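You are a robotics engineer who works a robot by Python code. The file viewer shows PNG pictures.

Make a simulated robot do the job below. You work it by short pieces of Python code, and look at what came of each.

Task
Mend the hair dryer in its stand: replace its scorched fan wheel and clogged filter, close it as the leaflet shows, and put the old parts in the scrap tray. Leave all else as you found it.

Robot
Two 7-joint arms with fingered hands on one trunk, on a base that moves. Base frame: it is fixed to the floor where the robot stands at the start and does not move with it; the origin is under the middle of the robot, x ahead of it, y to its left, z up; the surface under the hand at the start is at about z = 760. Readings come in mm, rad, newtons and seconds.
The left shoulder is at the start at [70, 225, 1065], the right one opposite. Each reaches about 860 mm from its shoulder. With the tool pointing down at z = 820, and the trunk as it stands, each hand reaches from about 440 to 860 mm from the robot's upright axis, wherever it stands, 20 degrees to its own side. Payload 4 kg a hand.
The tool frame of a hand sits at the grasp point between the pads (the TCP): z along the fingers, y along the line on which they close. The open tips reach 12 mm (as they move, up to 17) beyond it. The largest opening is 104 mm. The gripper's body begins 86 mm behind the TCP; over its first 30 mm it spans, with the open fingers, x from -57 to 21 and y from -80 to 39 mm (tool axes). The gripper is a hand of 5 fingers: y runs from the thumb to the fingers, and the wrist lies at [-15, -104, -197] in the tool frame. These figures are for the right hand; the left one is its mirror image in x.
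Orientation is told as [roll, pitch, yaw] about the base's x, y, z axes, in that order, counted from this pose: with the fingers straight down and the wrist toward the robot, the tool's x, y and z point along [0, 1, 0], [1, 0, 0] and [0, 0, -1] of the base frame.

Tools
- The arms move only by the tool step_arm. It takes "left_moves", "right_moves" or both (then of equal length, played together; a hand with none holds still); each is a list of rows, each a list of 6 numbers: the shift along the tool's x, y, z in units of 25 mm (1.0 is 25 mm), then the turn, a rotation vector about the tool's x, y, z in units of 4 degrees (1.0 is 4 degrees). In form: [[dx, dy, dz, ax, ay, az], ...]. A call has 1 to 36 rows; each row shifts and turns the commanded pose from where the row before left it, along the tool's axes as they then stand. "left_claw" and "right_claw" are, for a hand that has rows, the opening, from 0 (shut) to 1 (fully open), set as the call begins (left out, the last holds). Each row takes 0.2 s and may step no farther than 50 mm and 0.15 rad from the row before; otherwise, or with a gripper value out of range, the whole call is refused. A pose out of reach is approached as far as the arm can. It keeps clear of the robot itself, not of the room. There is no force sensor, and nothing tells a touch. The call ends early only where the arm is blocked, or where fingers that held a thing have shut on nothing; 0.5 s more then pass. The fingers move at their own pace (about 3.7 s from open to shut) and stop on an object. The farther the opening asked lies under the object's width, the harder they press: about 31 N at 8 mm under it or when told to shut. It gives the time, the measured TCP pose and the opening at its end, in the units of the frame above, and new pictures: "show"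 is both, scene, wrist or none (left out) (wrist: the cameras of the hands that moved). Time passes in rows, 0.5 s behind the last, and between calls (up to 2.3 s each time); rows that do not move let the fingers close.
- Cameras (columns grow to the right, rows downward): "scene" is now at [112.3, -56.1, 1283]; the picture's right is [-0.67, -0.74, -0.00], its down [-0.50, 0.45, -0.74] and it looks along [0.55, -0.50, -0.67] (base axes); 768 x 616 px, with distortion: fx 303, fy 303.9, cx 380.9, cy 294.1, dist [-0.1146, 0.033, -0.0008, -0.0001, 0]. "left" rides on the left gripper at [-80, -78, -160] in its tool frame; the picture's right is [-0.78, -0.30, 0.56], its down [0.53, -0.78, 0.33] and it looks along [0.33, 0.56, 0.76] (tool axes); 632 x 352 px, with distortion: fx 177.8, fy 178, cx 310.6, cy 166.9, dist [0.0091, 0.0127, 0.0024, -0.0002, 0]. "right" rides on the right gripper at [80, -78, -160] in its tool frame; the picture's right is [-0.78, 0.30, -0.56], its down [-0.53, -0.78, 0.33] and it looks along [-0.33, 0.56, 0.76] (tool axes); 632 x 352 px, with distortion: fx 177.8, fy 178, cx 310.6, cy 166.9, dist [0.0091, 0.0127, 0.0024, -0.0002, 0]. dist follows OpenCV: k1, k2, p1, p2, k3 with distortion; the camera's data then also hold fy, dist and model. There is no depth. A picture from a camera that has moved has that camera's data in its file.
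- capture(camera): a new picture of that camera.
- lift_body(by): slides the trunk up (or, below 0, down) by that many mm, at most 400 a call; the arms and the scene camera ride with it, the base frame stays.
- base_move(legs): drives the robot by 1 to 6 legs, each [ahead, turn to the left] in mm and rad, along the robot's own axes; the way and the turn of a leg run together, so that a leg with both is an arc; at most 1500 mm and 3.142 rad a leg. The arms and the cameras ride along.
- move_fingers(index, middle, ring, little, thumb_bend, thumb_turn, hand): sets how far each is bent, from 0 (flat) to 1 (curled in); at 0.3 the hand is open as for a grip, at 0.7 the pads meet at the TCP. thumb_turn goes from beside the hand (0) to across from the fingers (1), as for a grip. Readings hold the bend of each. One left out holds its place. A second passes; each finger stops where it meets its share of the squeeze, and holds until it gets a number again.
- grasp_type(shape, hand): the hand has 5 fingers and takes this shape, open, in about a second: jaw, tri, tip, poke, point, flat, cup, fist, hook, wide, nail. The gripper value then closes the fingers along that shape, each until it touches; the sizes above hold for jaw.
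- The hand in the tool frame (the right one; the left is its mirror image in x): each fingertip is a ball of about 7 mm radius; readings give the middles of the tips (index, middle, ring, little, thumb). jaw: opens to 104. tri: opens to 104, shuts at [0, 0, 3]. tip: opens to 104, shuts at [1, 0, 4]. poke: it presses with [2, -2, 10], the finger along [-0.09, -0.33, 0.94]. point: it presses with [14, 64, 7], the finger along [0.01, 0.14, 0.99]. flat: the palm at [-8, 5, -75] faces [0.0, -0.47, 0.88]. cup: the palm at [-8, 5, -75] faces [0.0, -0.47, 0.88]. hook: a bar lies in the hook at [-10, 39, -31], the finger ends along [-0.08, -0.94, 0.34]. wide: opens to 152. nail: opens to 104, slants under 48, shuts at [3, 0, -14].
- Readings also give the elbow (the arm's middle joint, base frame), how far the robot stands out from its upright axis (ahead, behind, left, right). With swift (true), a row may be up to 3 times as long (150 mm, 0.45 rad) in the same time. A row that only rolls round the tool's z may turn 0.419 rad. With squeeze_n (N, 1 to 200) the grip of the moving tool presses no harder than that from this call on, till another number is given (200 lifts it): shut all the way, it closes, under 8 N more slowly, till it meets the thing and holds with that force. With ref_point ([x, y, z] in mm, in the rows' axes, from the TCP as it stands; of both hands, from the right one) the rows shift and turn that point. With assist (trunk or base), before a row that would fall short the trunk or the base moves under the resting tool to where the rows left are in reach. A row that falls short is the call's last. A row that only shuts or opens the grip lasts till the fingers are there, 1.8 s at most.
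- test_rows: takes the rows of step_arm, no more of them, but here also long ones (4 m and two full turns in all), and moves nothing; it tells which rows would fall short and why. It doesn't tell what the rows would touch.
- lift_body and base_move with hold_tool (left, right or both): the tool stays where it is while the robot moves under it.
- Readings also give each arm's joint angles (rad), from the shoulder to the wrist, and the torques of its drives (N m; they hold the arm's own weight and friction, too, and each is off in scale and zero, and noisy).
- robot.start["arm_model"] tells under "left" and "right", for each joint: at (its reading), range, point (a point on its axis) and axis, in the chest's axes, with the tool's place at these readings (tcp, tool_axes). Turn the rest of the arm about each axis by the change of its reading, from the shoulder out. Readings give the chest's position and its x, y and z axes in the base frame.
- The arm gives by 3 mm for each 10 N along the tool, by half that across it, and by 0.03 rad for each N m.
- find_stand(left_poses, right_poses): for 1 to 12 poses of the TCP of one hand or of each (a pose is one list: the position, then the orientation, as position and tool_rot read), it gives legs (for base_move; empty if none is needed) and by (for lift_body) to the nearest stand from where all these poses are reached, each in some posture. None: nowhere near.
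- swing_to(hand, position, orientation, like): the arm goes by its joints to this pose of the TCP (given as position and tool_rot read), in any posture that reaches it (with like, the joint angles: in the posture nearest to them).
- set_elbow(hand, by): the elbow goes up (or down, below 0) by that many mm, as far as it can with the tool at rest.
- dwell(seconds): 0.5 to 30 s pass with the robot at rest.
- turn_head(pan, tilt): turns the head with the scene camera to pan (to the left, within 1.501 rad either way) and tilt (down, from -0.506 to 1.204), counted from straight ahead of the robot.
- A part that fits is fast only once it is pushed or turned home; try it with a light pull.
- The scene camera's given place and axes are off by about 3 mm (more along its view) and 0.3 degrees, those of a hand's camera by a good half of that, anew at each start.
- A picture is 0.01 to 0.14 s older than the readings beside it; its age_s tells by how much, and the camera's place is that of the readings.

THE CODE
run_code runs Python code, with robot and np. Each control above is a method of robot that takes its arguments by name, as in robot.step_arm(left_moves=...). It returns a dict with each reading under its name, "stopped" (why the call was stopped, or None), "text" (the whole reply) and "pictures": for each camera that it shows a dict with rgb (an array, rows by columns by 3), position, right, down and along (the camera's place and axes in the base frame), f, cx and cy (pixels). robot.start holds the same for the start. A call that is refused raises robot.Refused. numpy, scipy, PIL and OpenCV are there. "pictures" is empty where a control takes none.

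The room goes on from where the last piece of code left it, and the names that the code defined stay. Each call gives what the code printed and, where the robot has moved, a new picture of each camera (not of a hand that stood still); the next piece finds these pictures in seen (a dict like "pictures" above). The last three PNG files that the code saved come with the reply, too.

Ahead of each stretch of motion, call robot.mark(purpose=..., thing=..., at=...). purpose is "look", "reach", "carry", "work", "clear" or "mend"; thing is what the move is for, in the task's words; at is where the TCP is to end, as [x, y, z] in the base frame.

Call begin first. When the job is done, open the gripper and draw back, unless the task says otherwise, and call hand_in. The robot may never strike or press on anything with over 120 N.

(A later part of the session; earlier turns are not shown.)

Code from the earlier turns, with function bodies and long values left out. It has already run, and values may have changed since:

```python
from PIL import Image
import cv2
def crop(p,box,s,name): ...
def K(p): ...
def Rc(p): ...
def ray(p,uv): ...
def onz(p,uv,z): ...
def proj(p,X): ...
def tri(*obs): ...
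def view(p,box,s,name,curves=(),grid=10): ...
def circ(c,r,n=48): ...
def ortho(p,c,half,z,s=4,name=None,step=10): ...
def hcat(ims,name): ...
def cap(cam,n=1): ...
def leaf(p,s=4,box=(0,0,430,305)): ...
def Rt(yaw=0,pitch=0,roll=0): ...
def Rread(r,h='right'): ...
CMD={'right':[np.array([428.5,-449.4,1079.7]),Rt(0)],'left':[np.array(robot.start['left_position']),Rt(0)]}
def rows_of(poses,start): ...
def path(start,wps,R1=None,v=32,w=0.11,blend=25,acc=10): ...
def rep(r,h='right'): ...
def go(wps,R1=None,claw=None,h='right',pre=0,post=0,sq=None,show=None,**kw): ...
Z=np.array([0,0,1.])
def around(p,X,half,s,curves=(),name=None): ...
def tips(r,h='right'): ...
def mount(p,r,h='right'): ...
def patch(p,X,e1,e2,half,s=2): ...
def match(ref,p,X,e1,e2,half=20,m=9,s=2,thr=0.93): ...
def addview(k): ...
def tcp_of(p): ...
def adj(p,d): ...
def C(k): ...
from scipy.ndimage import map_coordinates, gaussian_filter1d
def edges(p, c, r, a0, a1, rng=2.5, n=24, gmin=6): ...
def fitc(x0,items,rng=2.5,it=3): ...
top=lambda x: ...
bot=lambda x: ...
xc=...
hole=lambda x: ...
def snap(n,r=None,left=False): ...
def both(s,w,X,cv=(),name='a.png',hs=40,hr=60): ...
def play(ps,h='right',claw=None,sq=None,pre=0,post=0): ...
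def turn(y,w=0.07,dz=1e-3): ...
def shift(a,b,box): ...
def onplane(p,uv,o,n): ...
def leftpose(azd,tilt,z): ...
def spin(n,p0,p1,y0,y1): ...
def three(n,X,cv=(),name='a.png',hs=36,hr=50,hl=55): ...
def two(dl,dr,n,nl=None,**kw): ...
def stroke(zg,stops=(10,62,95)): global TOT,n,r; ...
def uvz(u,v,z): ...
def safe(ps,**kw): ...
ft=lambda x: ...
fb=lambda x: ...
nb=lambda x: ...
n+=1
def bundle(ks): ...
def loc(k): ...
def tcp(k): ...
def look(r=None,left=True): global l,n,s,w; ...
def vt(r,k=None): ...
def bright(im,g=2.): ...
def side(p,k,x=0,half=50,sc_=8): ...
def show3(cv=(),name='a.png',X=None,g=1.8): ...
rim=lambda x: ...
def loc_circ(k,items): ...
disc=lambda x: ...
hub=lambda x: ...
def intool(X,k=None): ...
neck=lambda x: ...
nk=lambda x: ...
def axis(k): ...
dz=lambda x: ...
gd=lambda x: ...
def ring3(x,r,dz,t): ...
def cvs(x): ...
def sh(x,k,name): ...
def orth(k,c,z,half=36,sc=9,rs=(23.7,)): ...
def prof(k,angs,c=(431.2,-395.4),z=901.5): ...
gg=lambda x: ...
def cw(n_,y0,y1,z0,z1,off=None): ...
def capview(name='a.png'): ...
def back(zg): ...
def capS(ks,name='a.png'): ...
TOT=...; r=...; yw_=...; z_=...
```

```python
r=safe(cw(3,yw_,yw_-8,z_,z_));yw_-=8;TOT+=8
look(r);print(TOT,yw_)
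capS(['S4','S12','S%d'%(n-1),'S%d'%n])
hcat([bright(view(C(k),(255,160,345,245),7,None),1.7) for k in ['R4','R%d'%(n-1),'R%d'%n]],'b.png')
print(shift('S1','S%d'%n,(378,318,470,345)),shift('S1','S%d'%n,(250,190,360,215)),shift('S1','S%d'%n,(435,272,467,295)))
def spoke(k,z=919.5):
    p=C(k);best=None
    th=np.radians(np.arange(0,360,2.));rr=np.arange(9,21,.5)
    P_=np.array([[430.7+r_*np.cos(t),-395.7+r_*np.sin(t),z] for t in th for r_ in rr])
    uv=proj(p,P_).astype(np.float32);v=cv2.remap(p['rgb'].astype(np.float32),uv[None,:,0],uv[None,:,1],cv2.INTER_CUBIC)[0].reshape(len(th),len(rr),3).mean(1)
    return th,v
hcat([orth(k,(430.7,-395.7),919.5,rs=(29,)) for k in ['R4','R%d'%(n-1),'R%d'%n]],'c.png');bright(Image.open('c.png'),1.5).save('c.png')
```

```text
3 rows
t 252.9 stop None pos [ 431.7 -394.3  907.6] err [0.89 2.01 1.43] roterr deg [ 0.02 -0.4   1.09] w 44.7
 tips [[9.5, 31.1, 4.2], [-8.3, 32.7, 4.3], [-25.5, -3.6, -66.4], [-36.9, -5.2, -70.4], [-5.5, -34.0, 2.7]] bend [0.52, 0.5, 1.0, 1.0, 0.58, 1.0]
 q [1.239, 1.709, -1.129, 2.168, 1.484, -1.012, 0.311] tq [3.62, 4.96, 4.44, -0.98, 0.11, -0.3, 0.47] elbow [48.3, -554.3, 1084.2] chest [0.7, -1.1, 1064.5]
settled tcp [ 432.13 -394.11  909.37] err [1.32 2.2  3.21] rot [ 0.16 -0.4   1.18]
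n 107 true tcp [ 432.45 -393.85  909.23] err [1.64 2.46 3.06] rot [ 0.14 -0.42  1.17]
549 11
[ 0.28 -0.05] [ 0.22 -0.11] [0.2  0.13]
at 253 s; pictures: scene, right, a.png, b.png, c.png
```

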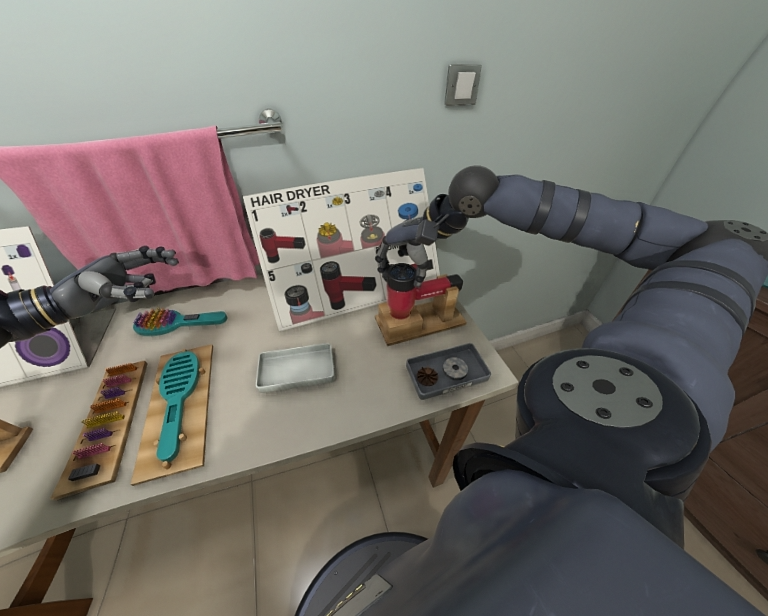

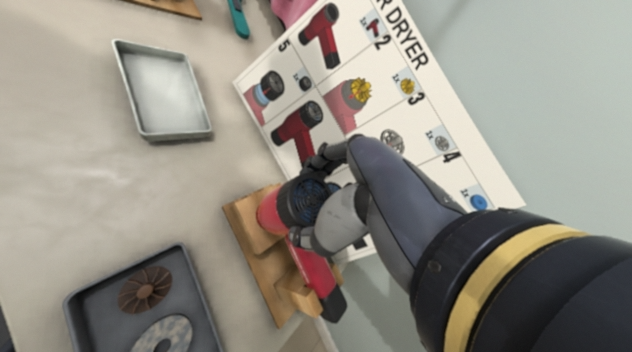

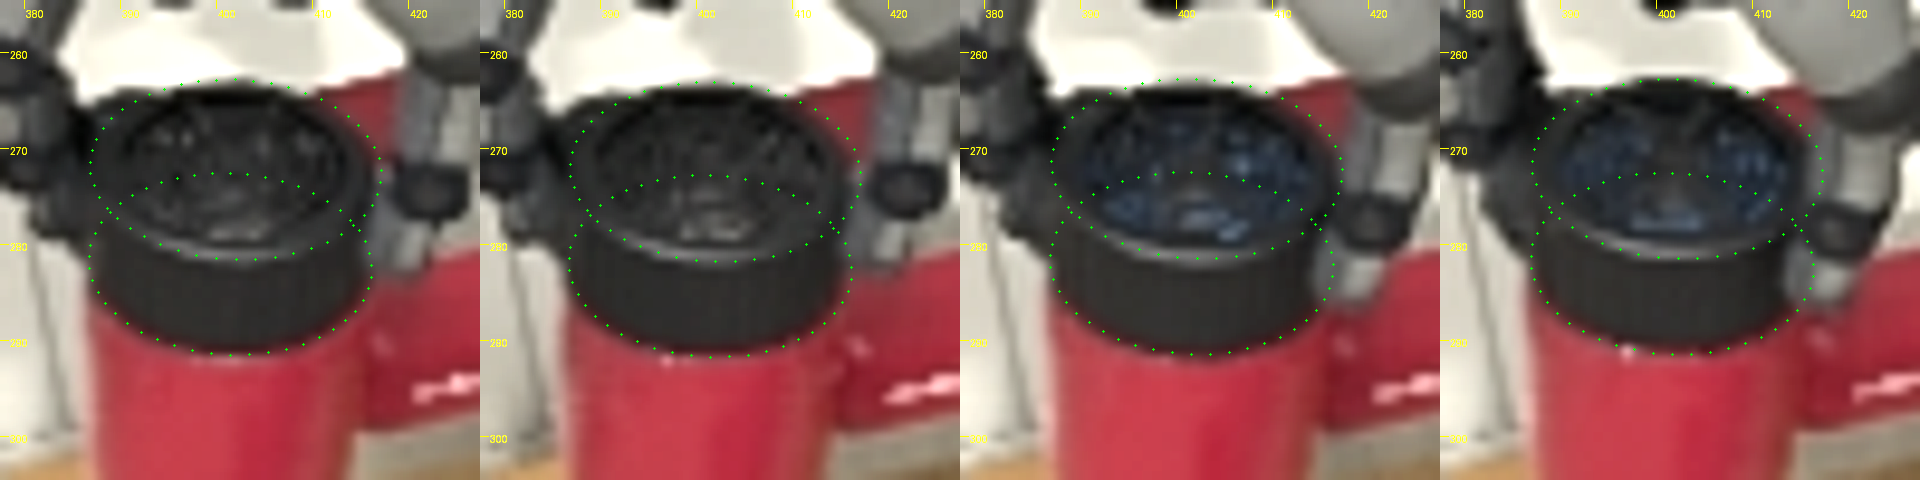

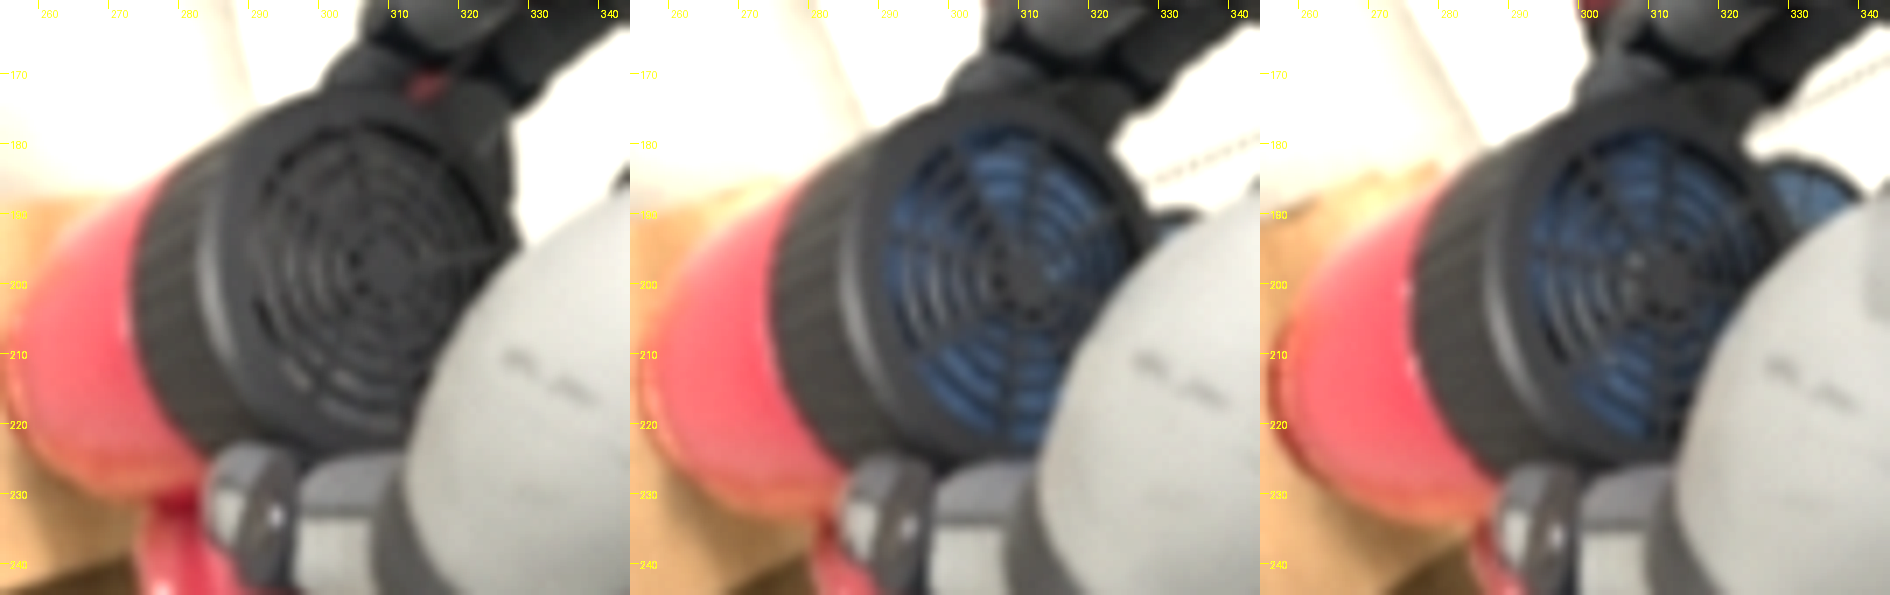

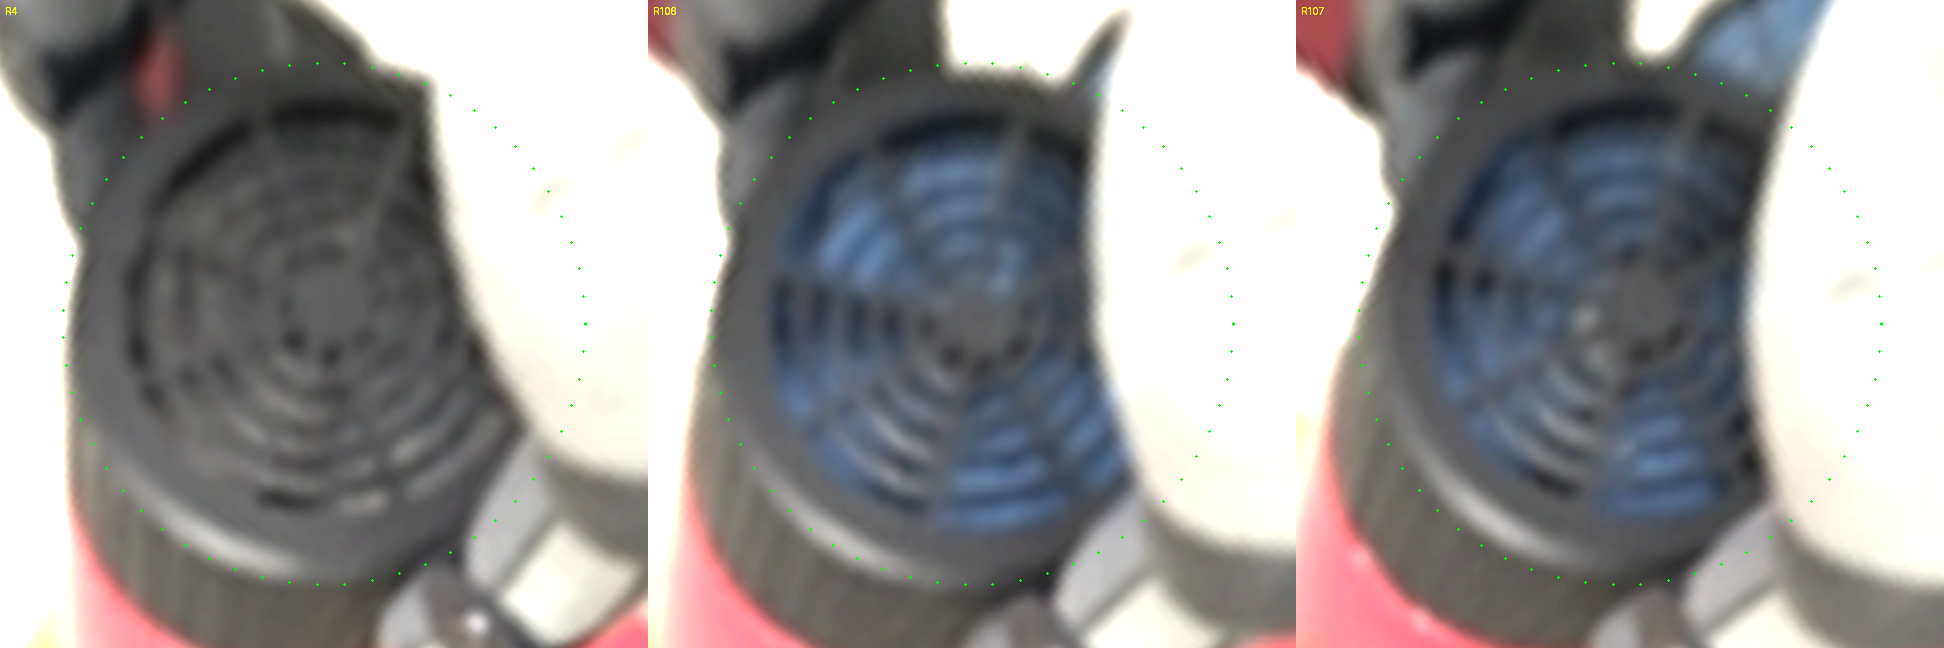

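```python
Cxy=np.array([-1.6,-0.5,0]);AC=np.array([430.1,-397.0,0])
r=safe(cw(3,yw_,yw_-5,z_,z_));yw_-=5;TOT+=5
look(r);print(TOT,yw_)
capS(['S4','S12','S%d'%(n-1),'S%d'%n])
print(shift('S1','S%d'%n,(378,318,470,345)),shift('S1','S%d'%n,(250,190,360,215)),shift('S1','S%d'%n,(435,272,467,295)))
hcat([orth(k,(430.7,-395.7),919.5,rs=(29,)) for k in ['R%d'%(n-2),'R%d'%(n-1),'R%d'%n]],'c.png');bright(Image.open('c.png'),1.5).save('c.png')
def phase(k):
    p=C(k);im=p['rgb'].astype(np.float32);B=im[...,2]
    th=np.radians(np.arange(-20,226,1.5));rr=np.arange(7,21,.3);T_,R_=np.meshgrid(th,rr,indexing='ij')
    def samp(c):
        uv=proj(p,np.c_[c[0]+(R_*np.cos(T_)).ravel(),c[1]+(R_*np.sin(T_)).ravel(),np.full(T_.size,919.5)]).astype(np.float32)
        return cv2.remap(B,uv[:,0].reshape(T_.shape),uv[:,1].reshape(T_.shape),cv2.INTER_CUBIC)
    def sc_(c):
        m=samp(c).mean(0);return np.std(m-gaussian_filter1d(m,5))
    c=max([(x,y) for x in np.arange(428.5,434.6,.3) for y in np.arange(-399.5,-393,.3)],key=sc_)
    v=samp(c)[:,10:].mean(1);v=v/gaussian_filter1d(v,5)-1
    ph=min(np.arange(0,45,.25),key=lambda a:np.interp(np.radians(a+45*np.arange(-1,5)),th,v,left=0,right=0).sum())
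    return np.round(c,1),ph
for k in ['R%d'%(n-2),'R%d'%(n-1),'R%d'%n]: print(k,phase(k))
```

```text
3 rows
t 253.8 stop None pos [ 431.3 -393.6  907.8] err [0.87 1.76 1.63] roterr deg [ 0.07 -0.57  2.02] w 44.5
 tips [[10.0, 30.6, 3.9], [-8.2, 33.1, 3.0], [-25.5, -3.6, -66.4], [-36.9, -5.2, -70.4], [-5.5, -34.0, 2.7]] bend [0.52, 0.49, 1.0, 1.0, 0.58, 1.0]
 q [1.236, 1.707, -1.122, 2.197, 1.419, -1.03, 0.428] tq [3.61, 4.5, 4.96, -0.87, 0.2, -0.33, 0.77] elbow [48.3, -554.3, 1084.2] chest [0.9, -1.4, 1064.5]
settled tcp [ 432.58 -393.57  909.02] err [2.15 1.79 2.86] rot [ 0.07 -0.58  1.92]
n 108 true tcp [ 432.2  -392.71  909.28] err [1.77 2.64 3.11] rot [ 0.16 -0.52  2.02]
554 6
[ 0.22 -0.06] [ 0.06 -0.12] [0.06 0.12]
R106 (array([ 429.7, -394.1]), np.float64(31.0))
R107 (array([ 431.2, -395.6]), np.float64(29.5))
R108 (array([ 433.9, -395. ]), np.float64(37.0))
at 254 s; pictures: scene, right, a.png, c.png
```

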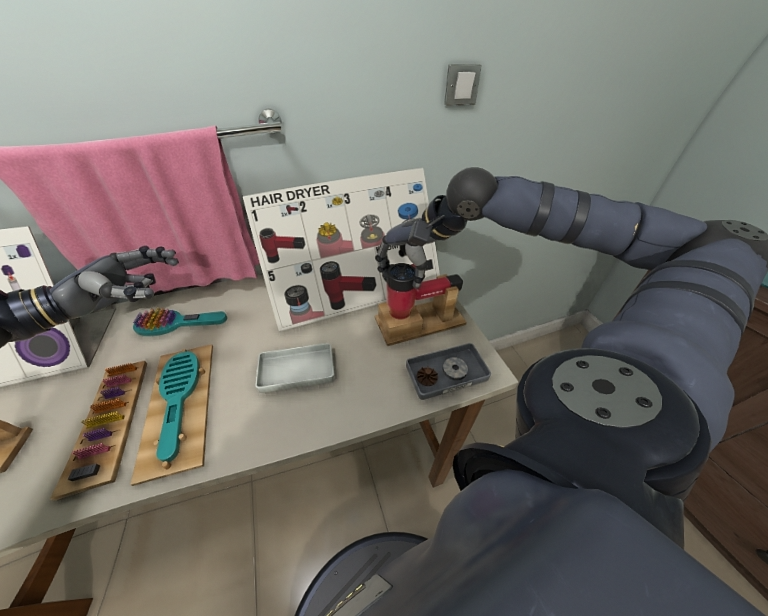

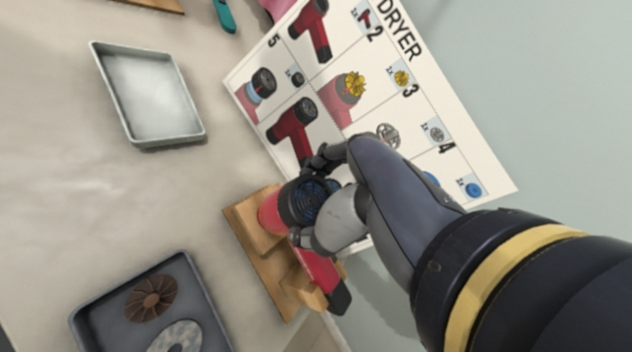

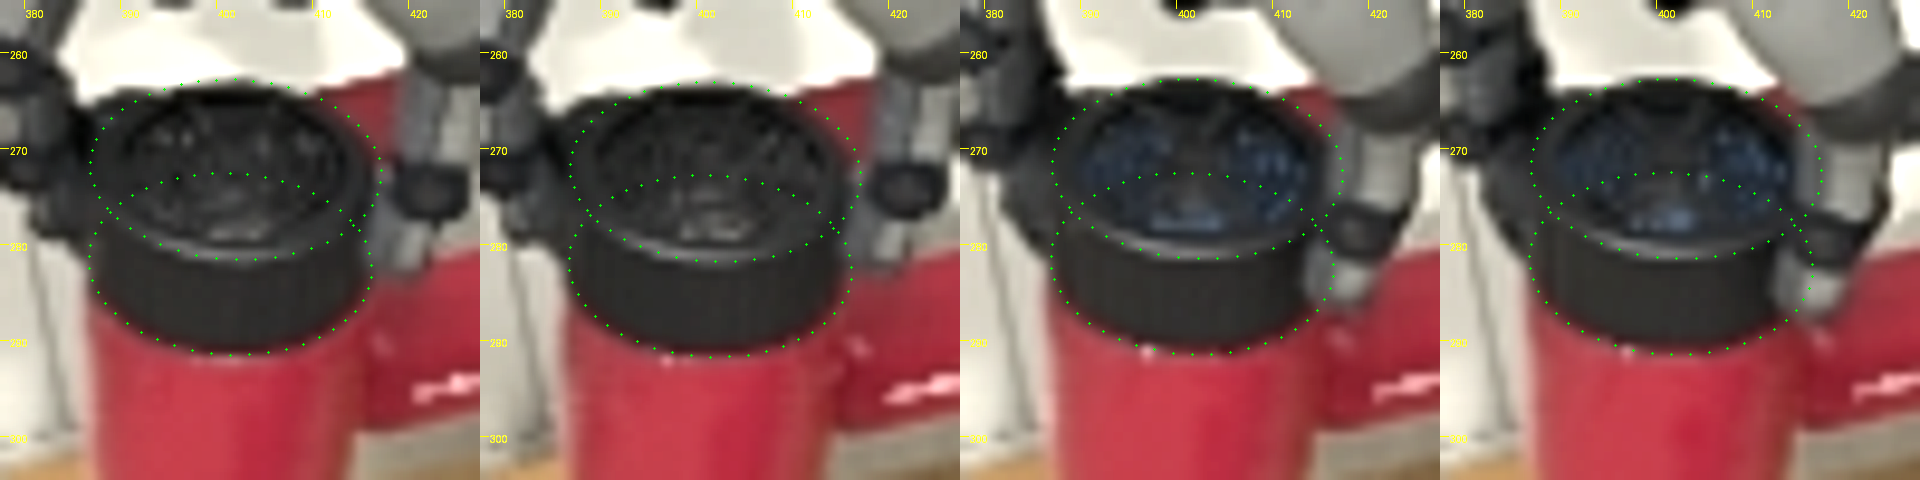

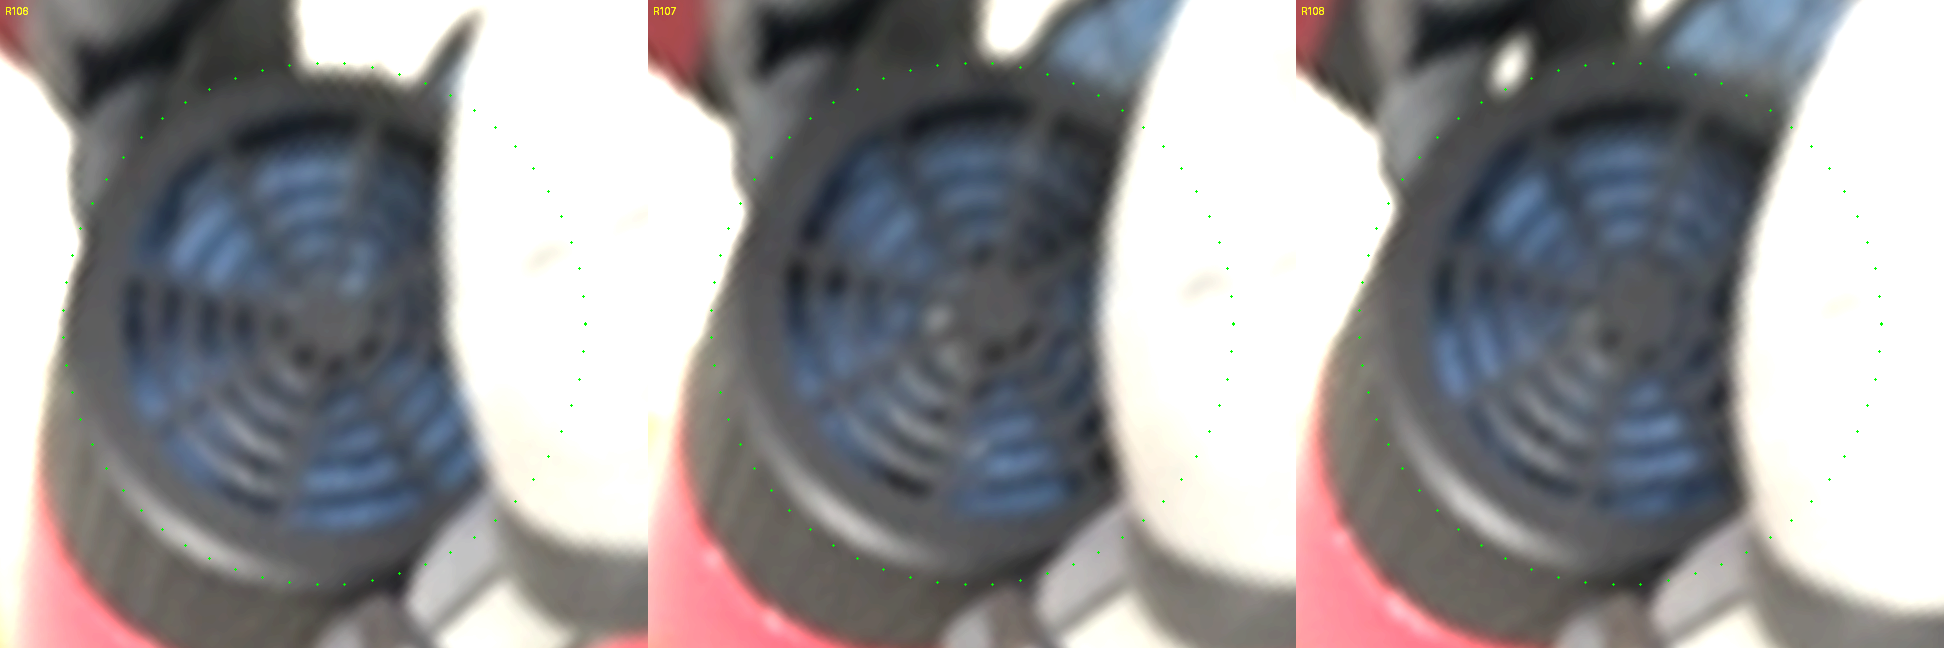

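```python
END=np.array([385.,-440.,1010.])
robot.mark(purpose='clear',thing='cap',at=list(map(float,END)))
p0=CMD['right'][0].copy()
ps=path(CMD['right'],[p0+50*Z,END],Rt(6),v=28,acc=7,blend=20)
print(robot.test_rows(right_moves=rows_of(ps,CMD['right']))['text'][:200])
r=go(None,claw=0.75,post=1)
r=safe(ps,claw=1.0)
look(r)
capS(['S1','S3','S%d'%(n-1),'S%d'%n])
hcat([view(C(k),(240,230,530,430),3.3,None) for k in ['S1','S%d'%n]],'b.png')
hcat([Image.fromarray(C(k)['rgb']) for k in ['S1','S%d'%n]],'c.png')
```

```text
every row is in reach
right fingertips at the last pose, as now bent (base frame): [[413.0, -425.0, 1008.0], [419.0, -443.0, 1008.0], [383.0, -464.0, 1078.0], [384.0, -476.0, 1083.0], [351.0, -447.0, 
1 rows
t 255.3 stop None pos [ 429.5 -393.   907.2] err [-0.93  2.36  1.03] roterr deg [ 0.14 -0.27  0.3 ] w 78.6
 tips [[9.1, 45.8, 4.3], [-8.9, 45.5, 3.2], [-24.2, -6.1, -57.5], [-35.6, -7.8, -61.7], [-0.8, -46.6, 2.4]] bend [0.4, 0.4, 0.96, 0.97, 0.4, 0.99]
 q [1.234, 1.707, -1.122, 2.206, 1.398, -1.044, 0.469] tq [4.96, 3.68, 6.03, -0.47, -0.33, 0.65, 0.05] elbow [48.9, -554.4, 1081.6] chest [0.6, -1.3, 1064.5]
8 rows
t 257.4 stop None pos [ 384.6 -439.2 1010.9] err [-0.4  0.8  0.9] roterr deg [ 0.26 -0.26  0.3 ] w 96.3
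 tips [[8.3, 57.1, 3.3], [-9.2, 58.2, 4.7], [-25.2, -6.6, -55.3], [-35.6, -7.8, -61.7], [0.0, -59.9, 0.1]] bend [0.31, 0.3, 0.95, 0.96, 0.35, 0.97]
 q [1.372, 1.826, -0.909, 2.112, 1.716, -1.307, 0.241] tq [2.47, 1.99, 5.82, -1.94, -0.19, 0.6, -0.06] elbow [3.5, -549.0, 1089.1] chest [0.7, -1.4, 1064.5]
settled tcp [ 385.11 -437.73 1011.38] err [0.11 2.27 1.38] rot [ 0.18 -0.27  0.32]
n 109 true tcp [ 385.39 -438.18 1011.42] err [0.39 1.82 1.42] rot [ 0.14 -0.25  0.35]
at 264 s; pictures: scene, right, a.png, b.png, c.png
```

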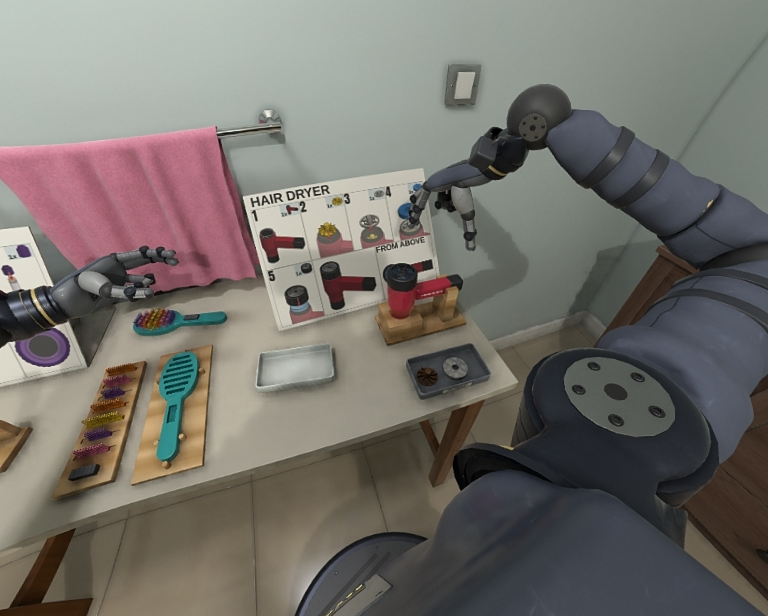

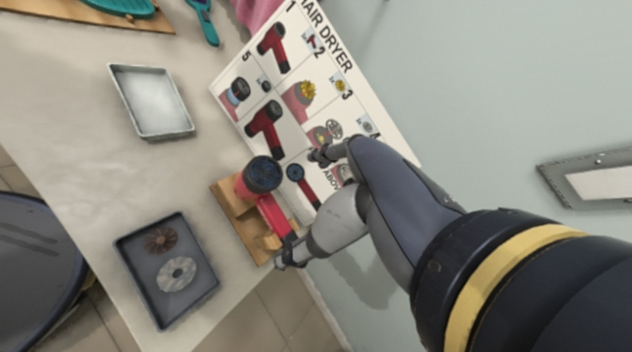

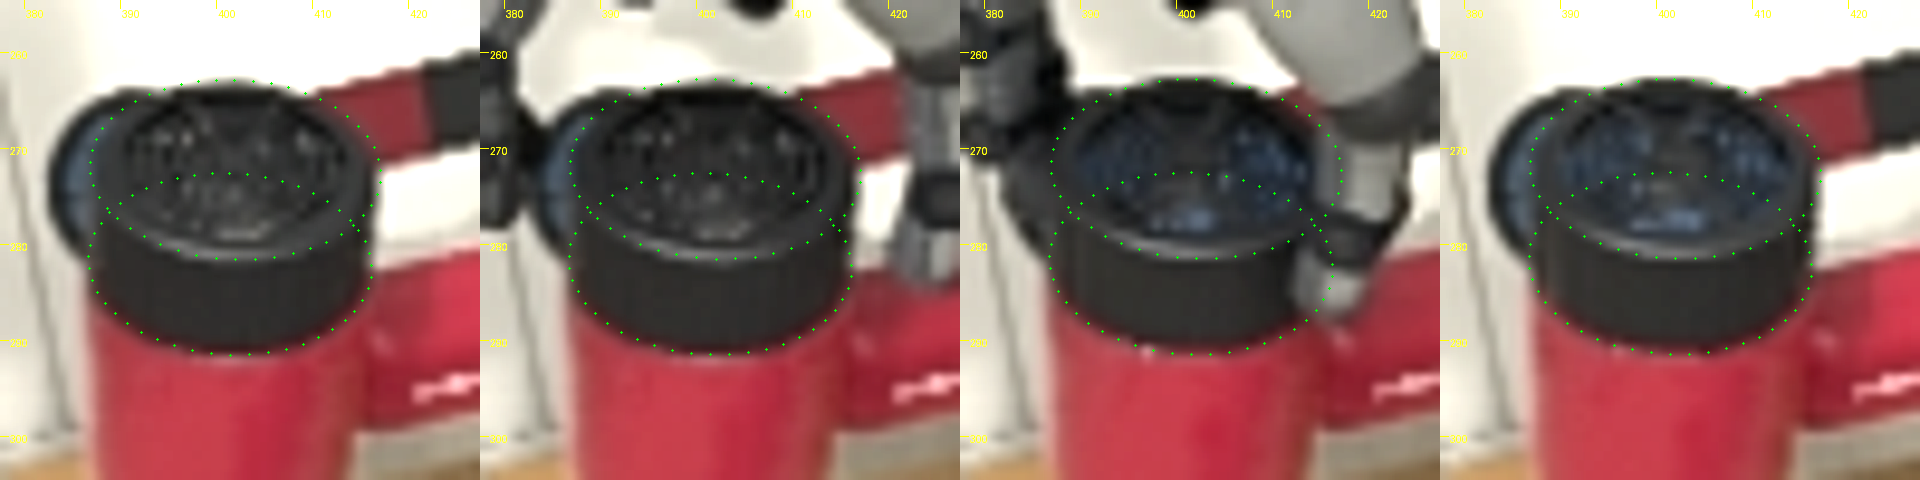

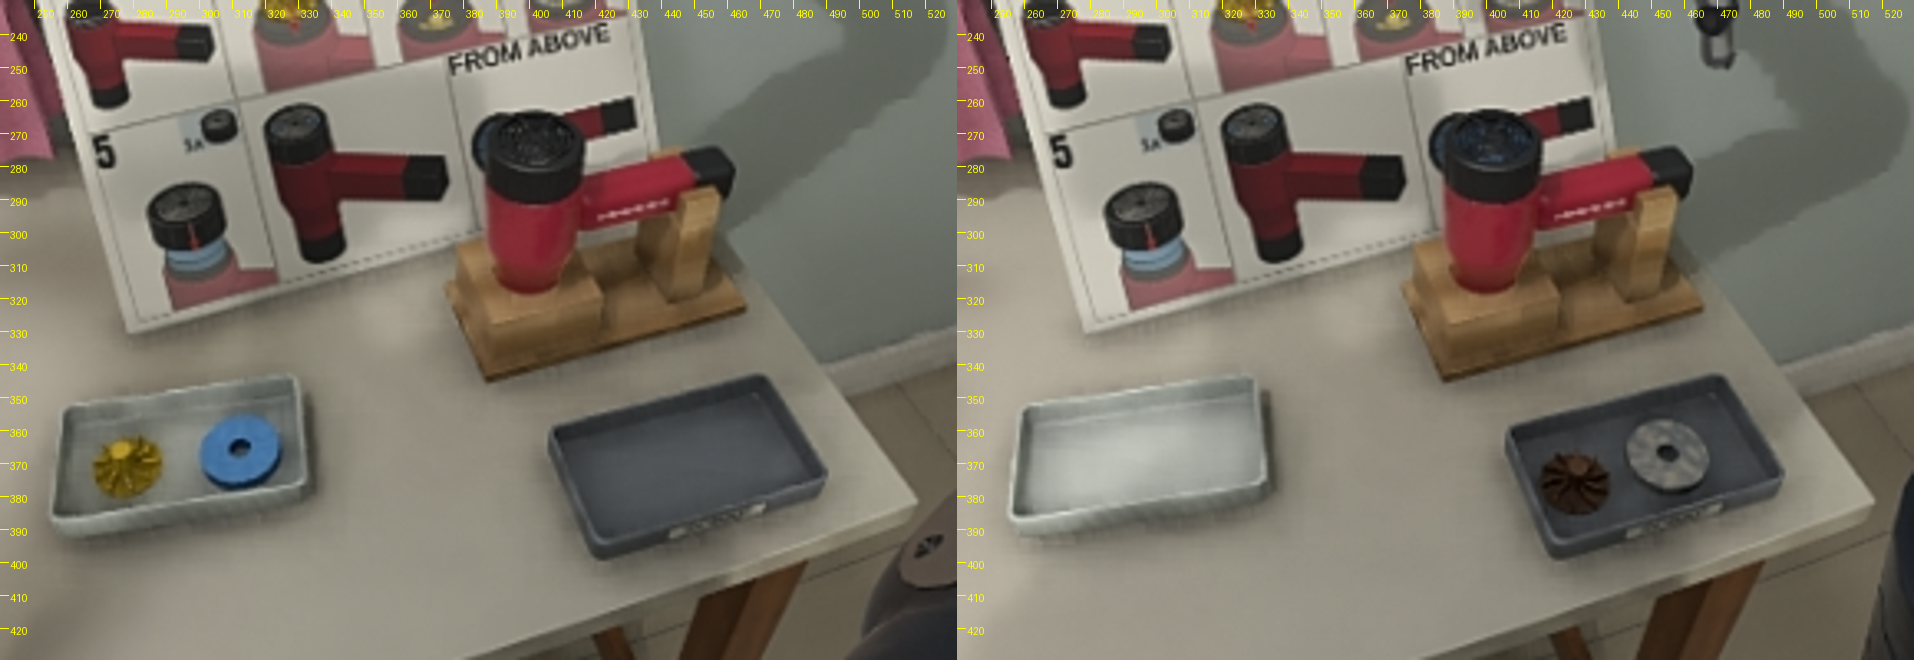

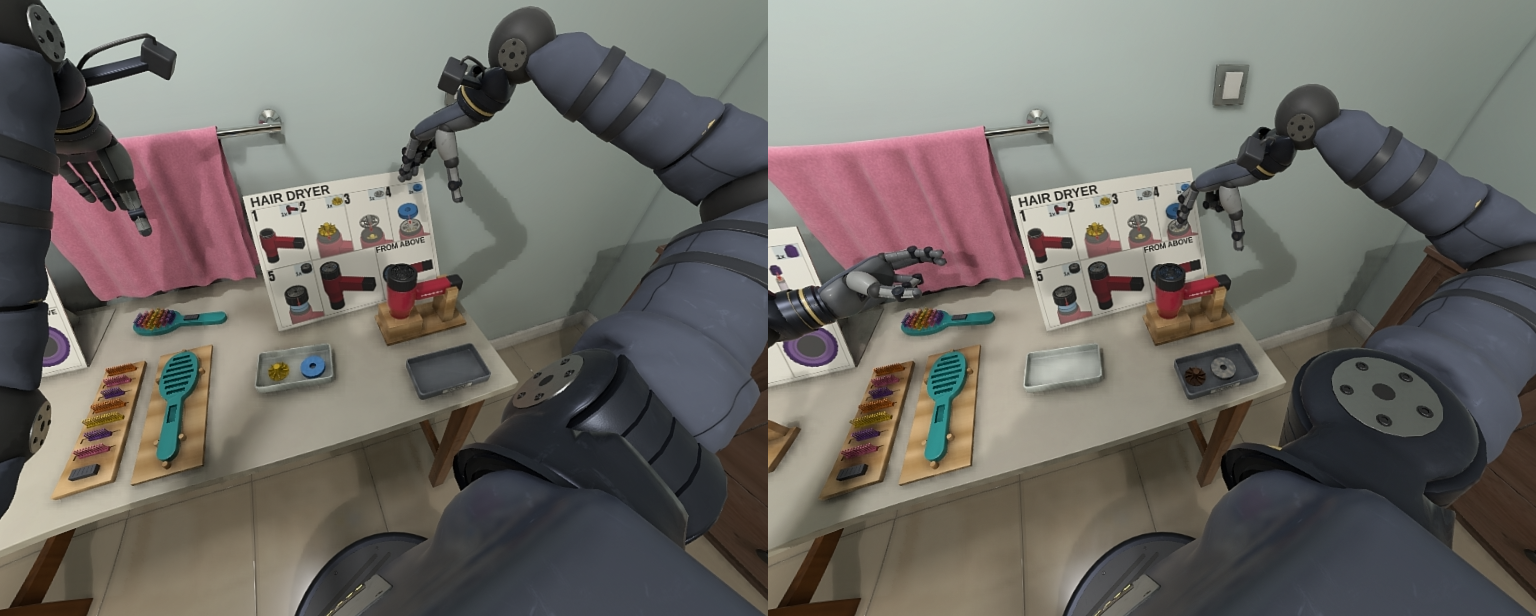

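Request:
hand_in()

```text
Handed in.
```

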